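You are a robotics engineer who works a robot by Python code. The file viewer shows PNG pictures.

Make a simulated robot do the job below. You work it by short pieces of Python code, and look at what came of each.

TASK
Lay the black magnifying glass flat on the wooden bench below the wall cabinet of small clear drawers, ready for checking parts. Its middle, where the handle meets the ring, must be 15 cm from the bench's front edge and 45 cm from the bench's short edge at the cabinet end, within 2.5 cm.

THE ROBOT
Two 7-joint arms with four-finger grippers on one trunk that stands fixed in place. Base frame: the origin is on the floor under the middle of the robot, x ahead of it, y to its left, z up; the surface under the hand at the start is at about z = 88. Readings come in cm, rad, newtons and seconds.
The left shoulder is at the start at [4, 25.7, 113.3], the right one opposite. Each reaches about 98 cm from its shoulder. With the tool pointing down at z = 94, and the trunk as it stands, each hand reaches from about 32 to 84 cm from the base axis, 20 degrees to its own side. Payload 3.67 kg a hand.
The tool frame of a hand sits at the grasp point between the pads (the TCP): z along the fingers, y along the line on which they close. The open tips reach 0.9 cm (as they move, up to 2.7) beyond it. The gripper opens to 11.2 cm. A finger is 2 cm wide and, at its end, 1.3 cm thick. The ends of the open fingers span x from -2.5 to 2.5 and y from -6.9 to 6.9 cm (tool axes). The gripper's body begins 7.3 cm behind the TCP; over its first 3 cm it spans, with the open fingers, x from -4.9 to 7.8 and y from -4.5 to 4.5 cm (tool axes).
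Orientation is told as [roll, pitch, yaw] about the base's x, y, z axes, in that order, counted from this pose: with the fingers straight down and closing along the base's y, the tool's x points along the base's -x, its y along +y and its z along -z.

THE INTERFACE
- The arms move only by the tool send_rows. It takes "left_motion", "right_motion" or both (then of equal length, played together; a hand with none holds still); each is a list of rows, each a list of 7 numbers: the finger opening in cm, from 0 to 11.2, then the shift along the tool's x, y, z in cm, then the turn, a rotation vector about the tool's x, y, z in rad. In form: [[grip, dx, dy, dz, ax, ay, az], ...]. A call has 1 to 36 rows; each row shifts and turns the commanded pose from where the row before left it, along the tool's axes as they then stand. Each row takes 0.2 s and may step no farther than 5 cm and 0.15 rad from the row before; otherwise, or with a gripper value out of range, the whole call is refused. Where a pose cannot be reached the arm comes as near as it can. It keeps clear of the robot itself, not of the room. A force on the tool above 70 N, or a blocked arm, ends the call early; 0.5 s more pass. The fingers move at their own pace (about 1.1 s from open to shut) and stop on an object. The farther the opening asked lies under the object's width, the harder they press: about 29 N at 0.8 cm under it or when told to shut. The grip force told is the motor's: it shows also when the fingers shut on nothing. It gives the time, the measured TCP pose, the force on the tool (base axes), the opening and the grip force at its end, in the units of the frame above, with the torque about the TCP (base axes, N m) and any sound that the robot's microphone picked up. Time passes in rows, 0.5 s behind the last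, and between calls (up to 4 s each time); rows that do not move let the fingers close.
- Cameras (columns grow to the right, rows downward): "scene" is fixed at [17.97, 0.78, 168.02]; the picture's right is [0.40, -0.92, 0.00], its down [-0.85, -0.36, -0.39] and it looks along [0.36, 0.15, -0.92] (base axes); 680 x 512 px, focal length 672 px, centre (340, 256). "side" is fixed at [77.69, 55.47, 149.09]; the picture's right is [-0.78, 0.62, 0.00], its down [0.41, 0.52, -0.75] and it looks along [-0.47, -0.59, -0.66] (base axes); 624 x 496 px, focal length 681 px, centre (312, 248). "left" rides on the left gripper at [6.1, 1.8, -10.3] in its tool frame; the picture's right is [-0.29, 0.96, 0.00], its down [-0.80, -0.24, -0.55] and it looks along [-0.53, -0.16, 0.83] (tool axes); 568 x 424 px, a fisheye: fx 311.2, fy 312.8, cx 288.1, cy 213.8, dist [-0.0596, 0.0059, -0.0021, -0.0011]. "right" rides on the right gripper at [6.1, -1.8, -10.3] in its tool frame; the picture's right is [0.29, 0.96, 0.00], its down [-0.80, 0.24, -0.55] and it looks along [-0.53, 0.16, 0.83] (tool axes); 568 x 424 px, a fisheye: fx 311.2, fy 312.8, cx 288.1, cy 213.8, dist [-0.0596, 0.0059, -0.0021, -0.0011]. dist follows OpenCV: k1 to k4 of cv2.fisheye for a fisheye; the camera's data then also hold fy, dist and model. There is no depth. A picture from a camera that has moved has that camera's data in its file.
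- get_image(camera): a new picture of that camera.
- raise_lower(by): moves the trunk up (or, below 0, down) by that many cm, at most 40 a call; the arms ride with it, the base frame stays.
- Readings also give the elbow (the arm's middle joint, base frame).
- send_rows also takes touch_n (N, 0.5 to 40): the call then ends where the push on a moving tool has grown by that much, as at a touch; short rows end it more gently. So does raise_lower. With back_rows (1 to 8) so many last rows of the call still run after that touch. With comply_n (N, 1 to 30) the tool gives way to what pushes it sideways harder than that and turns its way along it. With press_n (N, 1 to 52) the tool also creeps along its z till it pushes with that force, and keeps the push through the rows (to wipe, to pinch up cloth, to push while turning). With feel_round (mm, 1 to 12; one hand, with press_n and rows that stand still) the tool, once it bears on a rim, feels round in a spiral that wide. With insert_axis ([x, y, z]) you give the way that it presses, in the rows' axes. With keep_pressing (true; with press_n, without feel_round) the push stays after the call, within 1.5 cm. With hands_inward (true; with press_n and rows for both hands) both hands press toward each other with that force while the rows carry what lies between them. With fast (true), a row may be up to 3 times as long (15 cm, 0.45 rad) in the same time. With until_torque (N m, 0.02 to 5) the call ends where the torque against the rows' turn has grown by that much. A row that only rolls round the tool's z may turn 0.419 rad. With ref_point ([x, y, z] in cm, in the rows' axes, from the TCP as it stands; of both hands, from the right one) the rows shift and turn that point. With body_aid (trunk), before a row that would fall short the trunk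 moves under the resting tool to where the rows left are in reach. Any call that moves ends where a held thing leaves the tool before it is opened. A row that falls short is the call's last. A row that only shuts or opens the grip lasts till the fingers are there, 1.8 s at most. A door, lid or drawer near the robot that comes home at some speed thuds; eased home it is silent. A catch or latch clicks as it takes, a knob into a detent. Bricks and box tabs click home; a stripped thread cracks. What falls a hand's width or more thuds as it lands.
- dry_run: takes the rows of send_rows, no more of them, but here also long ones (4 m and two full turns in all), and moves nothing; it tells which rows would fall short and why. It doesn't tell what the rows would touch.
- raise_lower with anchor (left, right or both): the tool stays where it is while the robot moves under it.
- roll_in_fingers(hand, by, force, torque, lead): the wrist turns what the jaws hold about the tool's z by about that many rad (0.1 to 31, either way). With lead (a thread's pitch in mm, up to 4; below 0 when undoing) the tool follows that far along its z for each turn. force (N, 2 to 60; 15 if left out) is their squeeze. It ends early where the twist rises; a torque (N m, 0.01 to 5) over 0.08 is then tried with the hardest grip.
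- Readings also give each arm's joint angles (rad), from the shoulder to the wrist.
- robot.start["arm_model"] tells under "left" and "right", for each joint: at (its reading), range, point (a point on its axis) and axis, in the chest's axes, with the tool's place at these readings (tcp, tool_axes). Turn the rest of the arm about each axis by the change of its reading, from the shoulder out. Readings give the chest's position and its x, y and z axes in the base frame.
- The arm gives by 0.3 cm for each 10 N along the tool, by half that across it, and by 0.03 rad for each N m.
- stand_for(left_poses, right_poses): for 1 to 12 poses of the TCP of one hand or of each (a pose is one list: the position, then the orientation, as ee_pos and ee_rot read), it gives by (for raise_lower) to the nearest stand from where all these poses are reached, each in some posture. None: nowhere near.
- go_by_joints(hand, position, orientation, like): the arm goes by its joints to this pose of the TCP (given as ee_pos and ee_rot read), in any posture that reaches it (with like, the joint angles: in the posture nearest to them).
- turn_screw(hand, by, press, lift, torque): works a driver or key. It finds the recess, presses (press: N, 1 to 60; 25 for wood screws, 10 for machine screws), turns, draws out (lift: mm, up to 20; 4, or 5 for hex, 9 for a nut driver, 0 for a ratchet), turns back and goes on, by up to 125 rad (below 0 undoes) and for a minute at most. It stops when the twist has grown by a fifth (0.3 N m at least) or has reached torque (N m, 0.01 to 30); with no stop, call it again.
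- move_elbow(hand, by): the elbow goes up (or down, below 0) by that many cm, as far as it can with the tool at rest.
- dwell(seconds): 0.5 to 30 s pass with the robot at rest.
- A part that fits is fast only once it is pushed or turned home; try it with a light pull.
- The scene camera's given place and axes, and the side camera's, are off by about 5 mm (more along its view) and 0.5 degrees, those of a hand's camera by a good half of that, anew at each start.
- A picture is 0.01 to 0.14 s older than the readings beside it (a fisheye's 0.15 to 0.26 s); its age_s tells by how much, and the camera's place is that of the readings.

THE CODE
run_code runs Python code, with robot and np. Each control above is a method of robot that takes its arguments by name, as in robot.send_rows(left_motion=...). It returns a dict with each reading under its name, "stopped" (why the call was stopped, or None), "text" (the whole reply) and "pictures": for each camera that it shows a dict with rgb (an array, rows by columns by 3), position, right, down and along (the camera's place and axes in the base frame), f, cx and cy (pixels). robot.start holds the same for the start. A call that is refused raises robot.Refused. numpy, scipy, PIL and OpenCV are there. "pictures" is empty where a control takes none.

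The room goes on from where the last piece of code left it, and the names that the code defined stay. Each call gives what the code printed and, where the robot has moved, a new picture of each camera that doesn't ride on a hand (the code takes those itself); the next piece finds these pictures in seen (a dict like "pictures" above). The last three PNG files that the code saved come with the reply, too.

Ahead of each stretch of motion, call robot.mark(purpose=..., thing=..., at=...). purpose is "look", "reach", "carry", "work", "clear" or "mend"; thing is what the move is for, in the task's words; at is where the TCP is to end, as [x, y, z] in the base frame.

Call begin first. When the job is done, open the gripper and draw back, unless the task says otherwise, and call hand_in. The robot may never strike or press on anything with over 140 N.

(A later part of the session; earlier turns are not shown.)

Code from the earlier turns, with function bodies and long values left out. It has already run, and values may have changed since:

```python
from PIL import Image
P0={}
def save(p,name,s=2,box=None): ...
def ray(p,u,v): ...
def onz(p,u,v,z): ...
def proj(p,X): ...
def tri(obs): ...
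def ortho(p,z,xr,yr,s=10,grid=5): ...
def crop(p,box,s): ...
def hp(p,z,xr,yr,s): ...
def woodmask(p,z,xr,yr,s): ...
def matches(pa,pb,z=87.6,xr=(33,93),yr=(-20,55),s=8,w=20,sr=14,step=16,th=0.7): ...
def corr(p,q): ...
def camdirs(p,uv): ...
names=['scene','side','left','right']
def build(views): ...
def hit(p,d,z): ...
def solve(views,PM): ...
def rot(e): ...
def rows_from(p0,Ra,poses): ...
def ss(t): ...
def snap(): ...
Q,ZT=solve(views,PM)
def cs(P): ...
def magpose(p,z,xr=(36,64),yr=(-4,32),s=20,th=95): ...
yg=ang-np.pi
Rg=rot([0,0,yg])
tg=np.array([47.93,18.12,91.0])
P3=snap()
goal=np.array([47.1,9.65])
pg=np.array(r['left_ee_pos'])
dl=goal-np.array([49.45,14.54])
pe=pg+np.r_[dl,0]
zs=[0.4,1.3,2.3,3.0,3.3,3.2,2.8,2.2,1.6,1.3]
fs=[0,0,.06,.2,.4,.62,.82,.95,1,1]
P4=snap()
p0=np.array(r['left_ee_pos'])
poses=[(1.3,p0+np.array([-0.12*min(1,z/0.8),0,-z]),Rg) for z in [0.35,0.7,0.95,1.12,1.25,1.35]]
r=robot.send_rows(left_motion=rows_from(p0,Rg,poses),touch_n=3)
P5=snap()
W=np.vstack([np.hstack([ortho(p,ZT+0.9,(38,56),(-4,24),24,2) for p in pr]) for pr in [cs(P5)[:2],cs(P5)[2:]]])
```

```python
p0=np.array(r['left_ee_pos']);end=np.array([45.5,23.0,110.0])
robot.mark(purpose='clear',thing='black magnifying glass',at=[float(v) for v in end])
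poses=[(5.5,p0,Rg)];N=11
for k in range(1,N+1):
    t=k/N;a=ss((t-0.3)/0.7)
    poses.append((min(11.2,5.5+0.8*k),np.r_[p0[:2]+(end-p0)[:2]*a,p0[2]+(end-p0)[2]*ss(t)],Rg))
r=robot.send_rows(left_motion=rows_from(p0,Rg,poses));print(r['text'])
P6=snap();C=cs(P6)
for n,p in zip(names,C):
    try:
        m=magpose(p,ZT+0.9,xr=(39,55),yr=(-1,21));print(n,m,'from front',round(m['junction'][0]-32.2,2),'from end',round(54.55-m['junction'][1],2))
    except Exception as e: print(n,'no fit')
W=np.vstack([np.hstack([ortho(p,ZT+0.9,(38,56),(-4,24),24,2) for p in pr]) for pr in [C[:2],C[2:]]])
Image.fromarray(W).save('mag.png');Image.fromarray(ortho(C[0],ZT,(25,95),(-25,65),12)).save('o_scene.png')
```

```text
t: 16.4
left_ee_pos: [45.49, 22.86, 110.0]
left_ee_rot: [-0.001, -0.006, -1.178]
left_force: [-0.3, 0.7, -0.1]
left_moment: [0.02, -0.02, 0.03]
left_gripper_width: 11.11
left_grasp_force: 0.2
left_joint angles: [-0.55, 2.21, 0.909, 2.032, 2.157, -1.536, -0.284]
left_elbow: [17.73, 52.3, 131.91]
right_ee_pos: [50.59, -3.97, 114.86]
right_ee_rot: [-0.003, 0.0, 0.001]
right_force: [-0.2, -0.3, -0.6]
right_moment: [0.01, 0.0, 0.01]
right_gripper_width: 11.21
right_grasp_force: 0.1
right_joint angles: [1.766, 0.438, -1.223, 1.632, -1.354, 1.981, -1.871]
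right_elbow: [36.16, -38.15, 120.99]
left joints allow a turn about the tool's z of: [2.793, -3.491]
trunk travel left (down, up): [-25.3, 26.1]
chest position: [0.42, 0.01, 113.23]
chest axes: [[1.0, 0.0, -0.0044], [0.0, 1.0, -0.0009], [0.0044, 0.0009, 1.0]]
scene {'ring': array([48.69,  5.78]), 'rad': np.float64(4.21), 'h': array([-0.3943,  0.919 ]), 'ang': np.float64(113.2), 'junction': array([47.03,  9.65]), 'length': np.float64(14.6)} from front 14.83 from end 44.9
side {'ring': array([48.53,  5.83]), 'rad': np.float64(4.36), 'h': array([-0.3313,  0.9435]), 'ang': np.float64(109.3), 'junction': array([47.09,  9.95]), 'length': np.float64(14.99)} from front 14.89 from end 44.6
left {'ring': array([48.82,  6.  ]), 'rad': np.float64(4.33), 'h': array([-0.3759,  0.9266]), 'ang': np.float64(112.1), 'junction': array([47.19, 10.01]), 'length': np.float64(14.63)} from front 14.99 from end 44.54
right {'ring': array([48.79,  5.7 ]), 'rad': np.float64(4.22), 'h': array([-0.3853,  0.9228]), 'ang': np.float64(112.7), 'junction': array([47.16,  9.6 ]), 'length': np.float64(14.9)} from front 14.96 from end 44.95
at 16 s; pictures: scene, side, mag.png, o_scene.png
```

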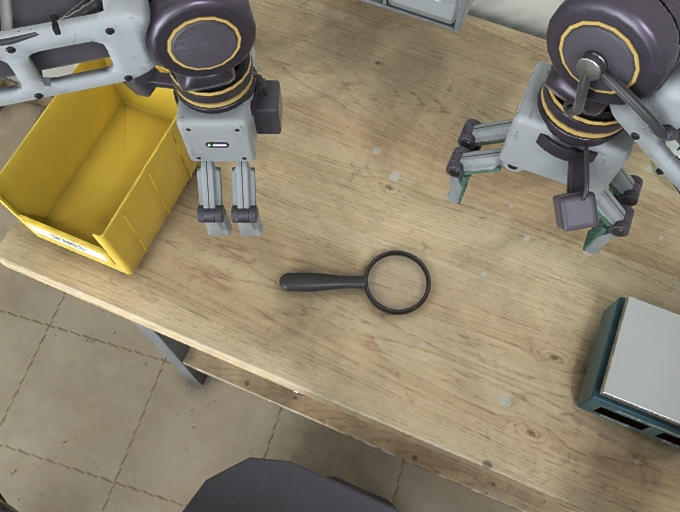

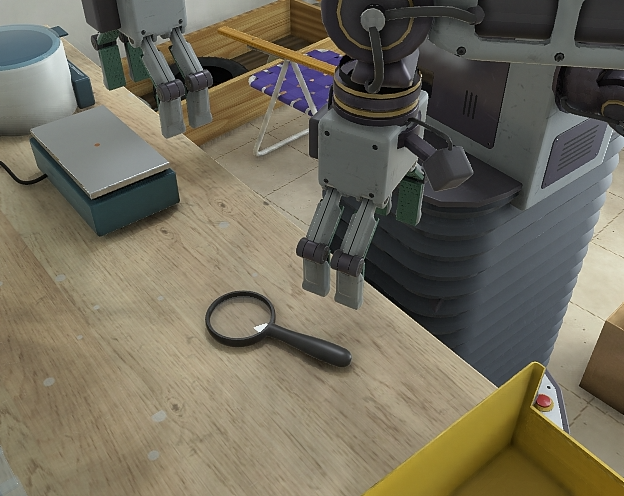

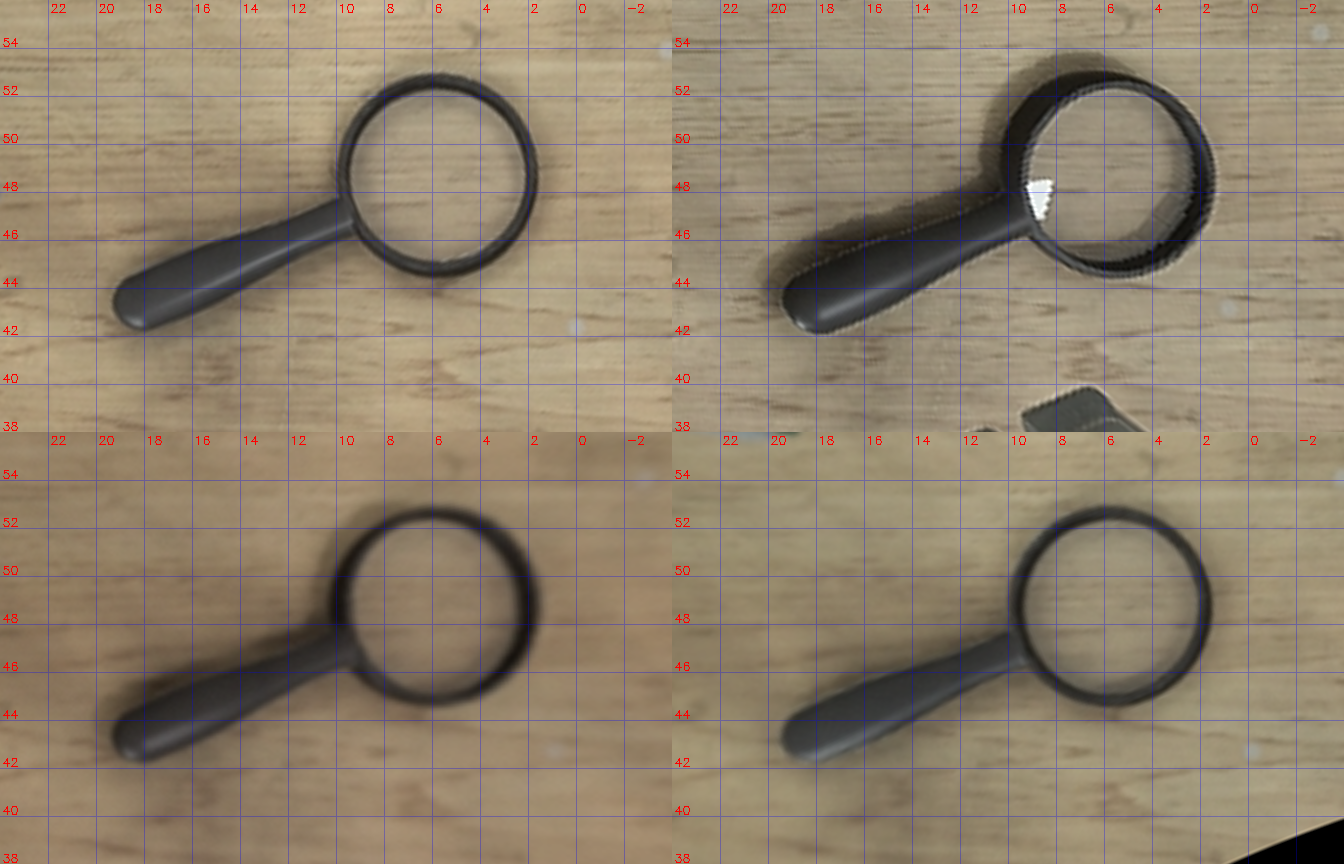

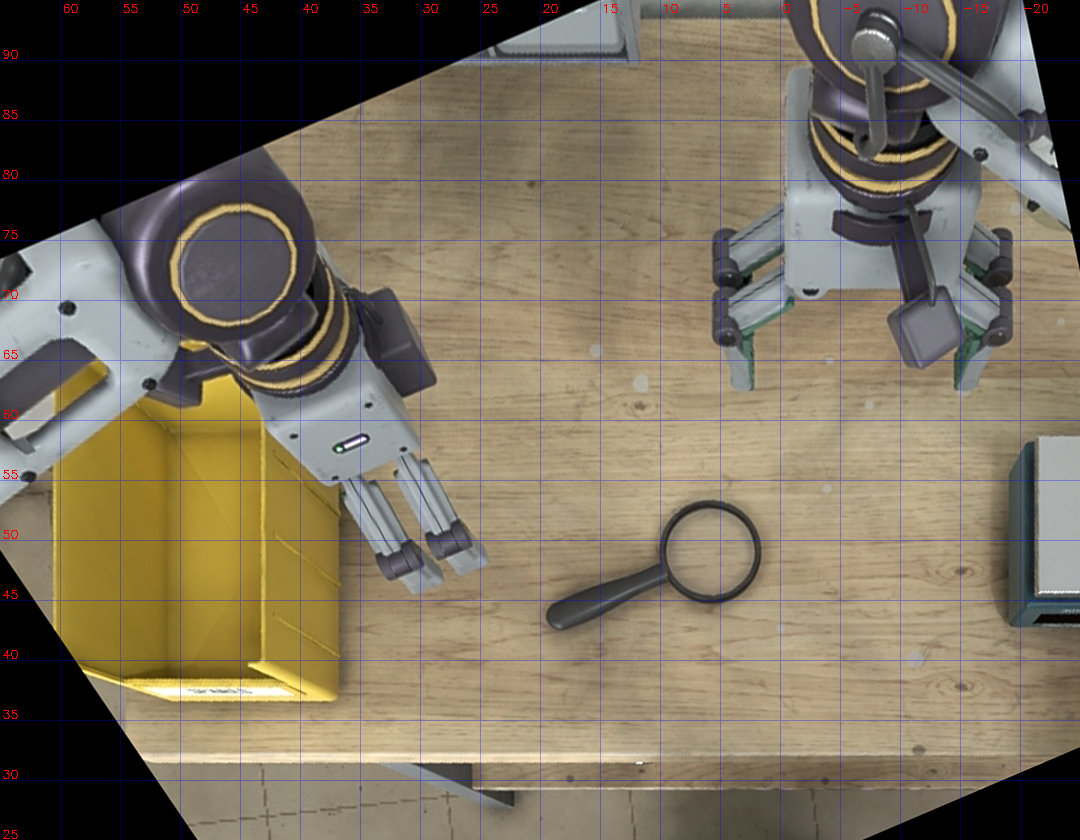

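```python
P7=snap();C=cs(P7)
for i in (0,3): print(names[i],magpose(C[i],ZT+0.9,xr=(39,55),yr=(-1,21)))
Image.fromarray(np.hstack([P0['right']['rgb'],P7['right']['rgb']])).save('cmp.png')
```

```text
scene {'ring': array([48.69,  5.78]), 'rad': np.float64(4.21), 'h': array([-0.3943,  0.919 ]), 'ang': np.float64(113.2), 'junction': array([47.03,  9.65]), 'length': np.float64(14.6)}
right {'ring': array([48.79,  5.71]), 'rad': np.float64(4.23), 'h': array([-0.3836,  0.9235]), 'ang': np.float64(112.6), 'junction': array([47.17,  9.62]), 'length': np.float64(14.92)}
at 16 s; pictures: cmp.png
```

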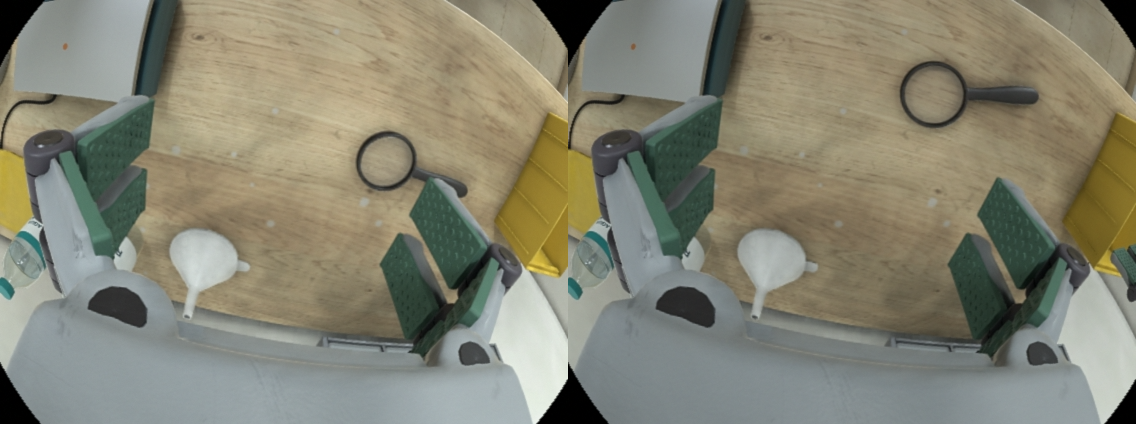

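Request:
hand_in()

```text
Handed in.
```

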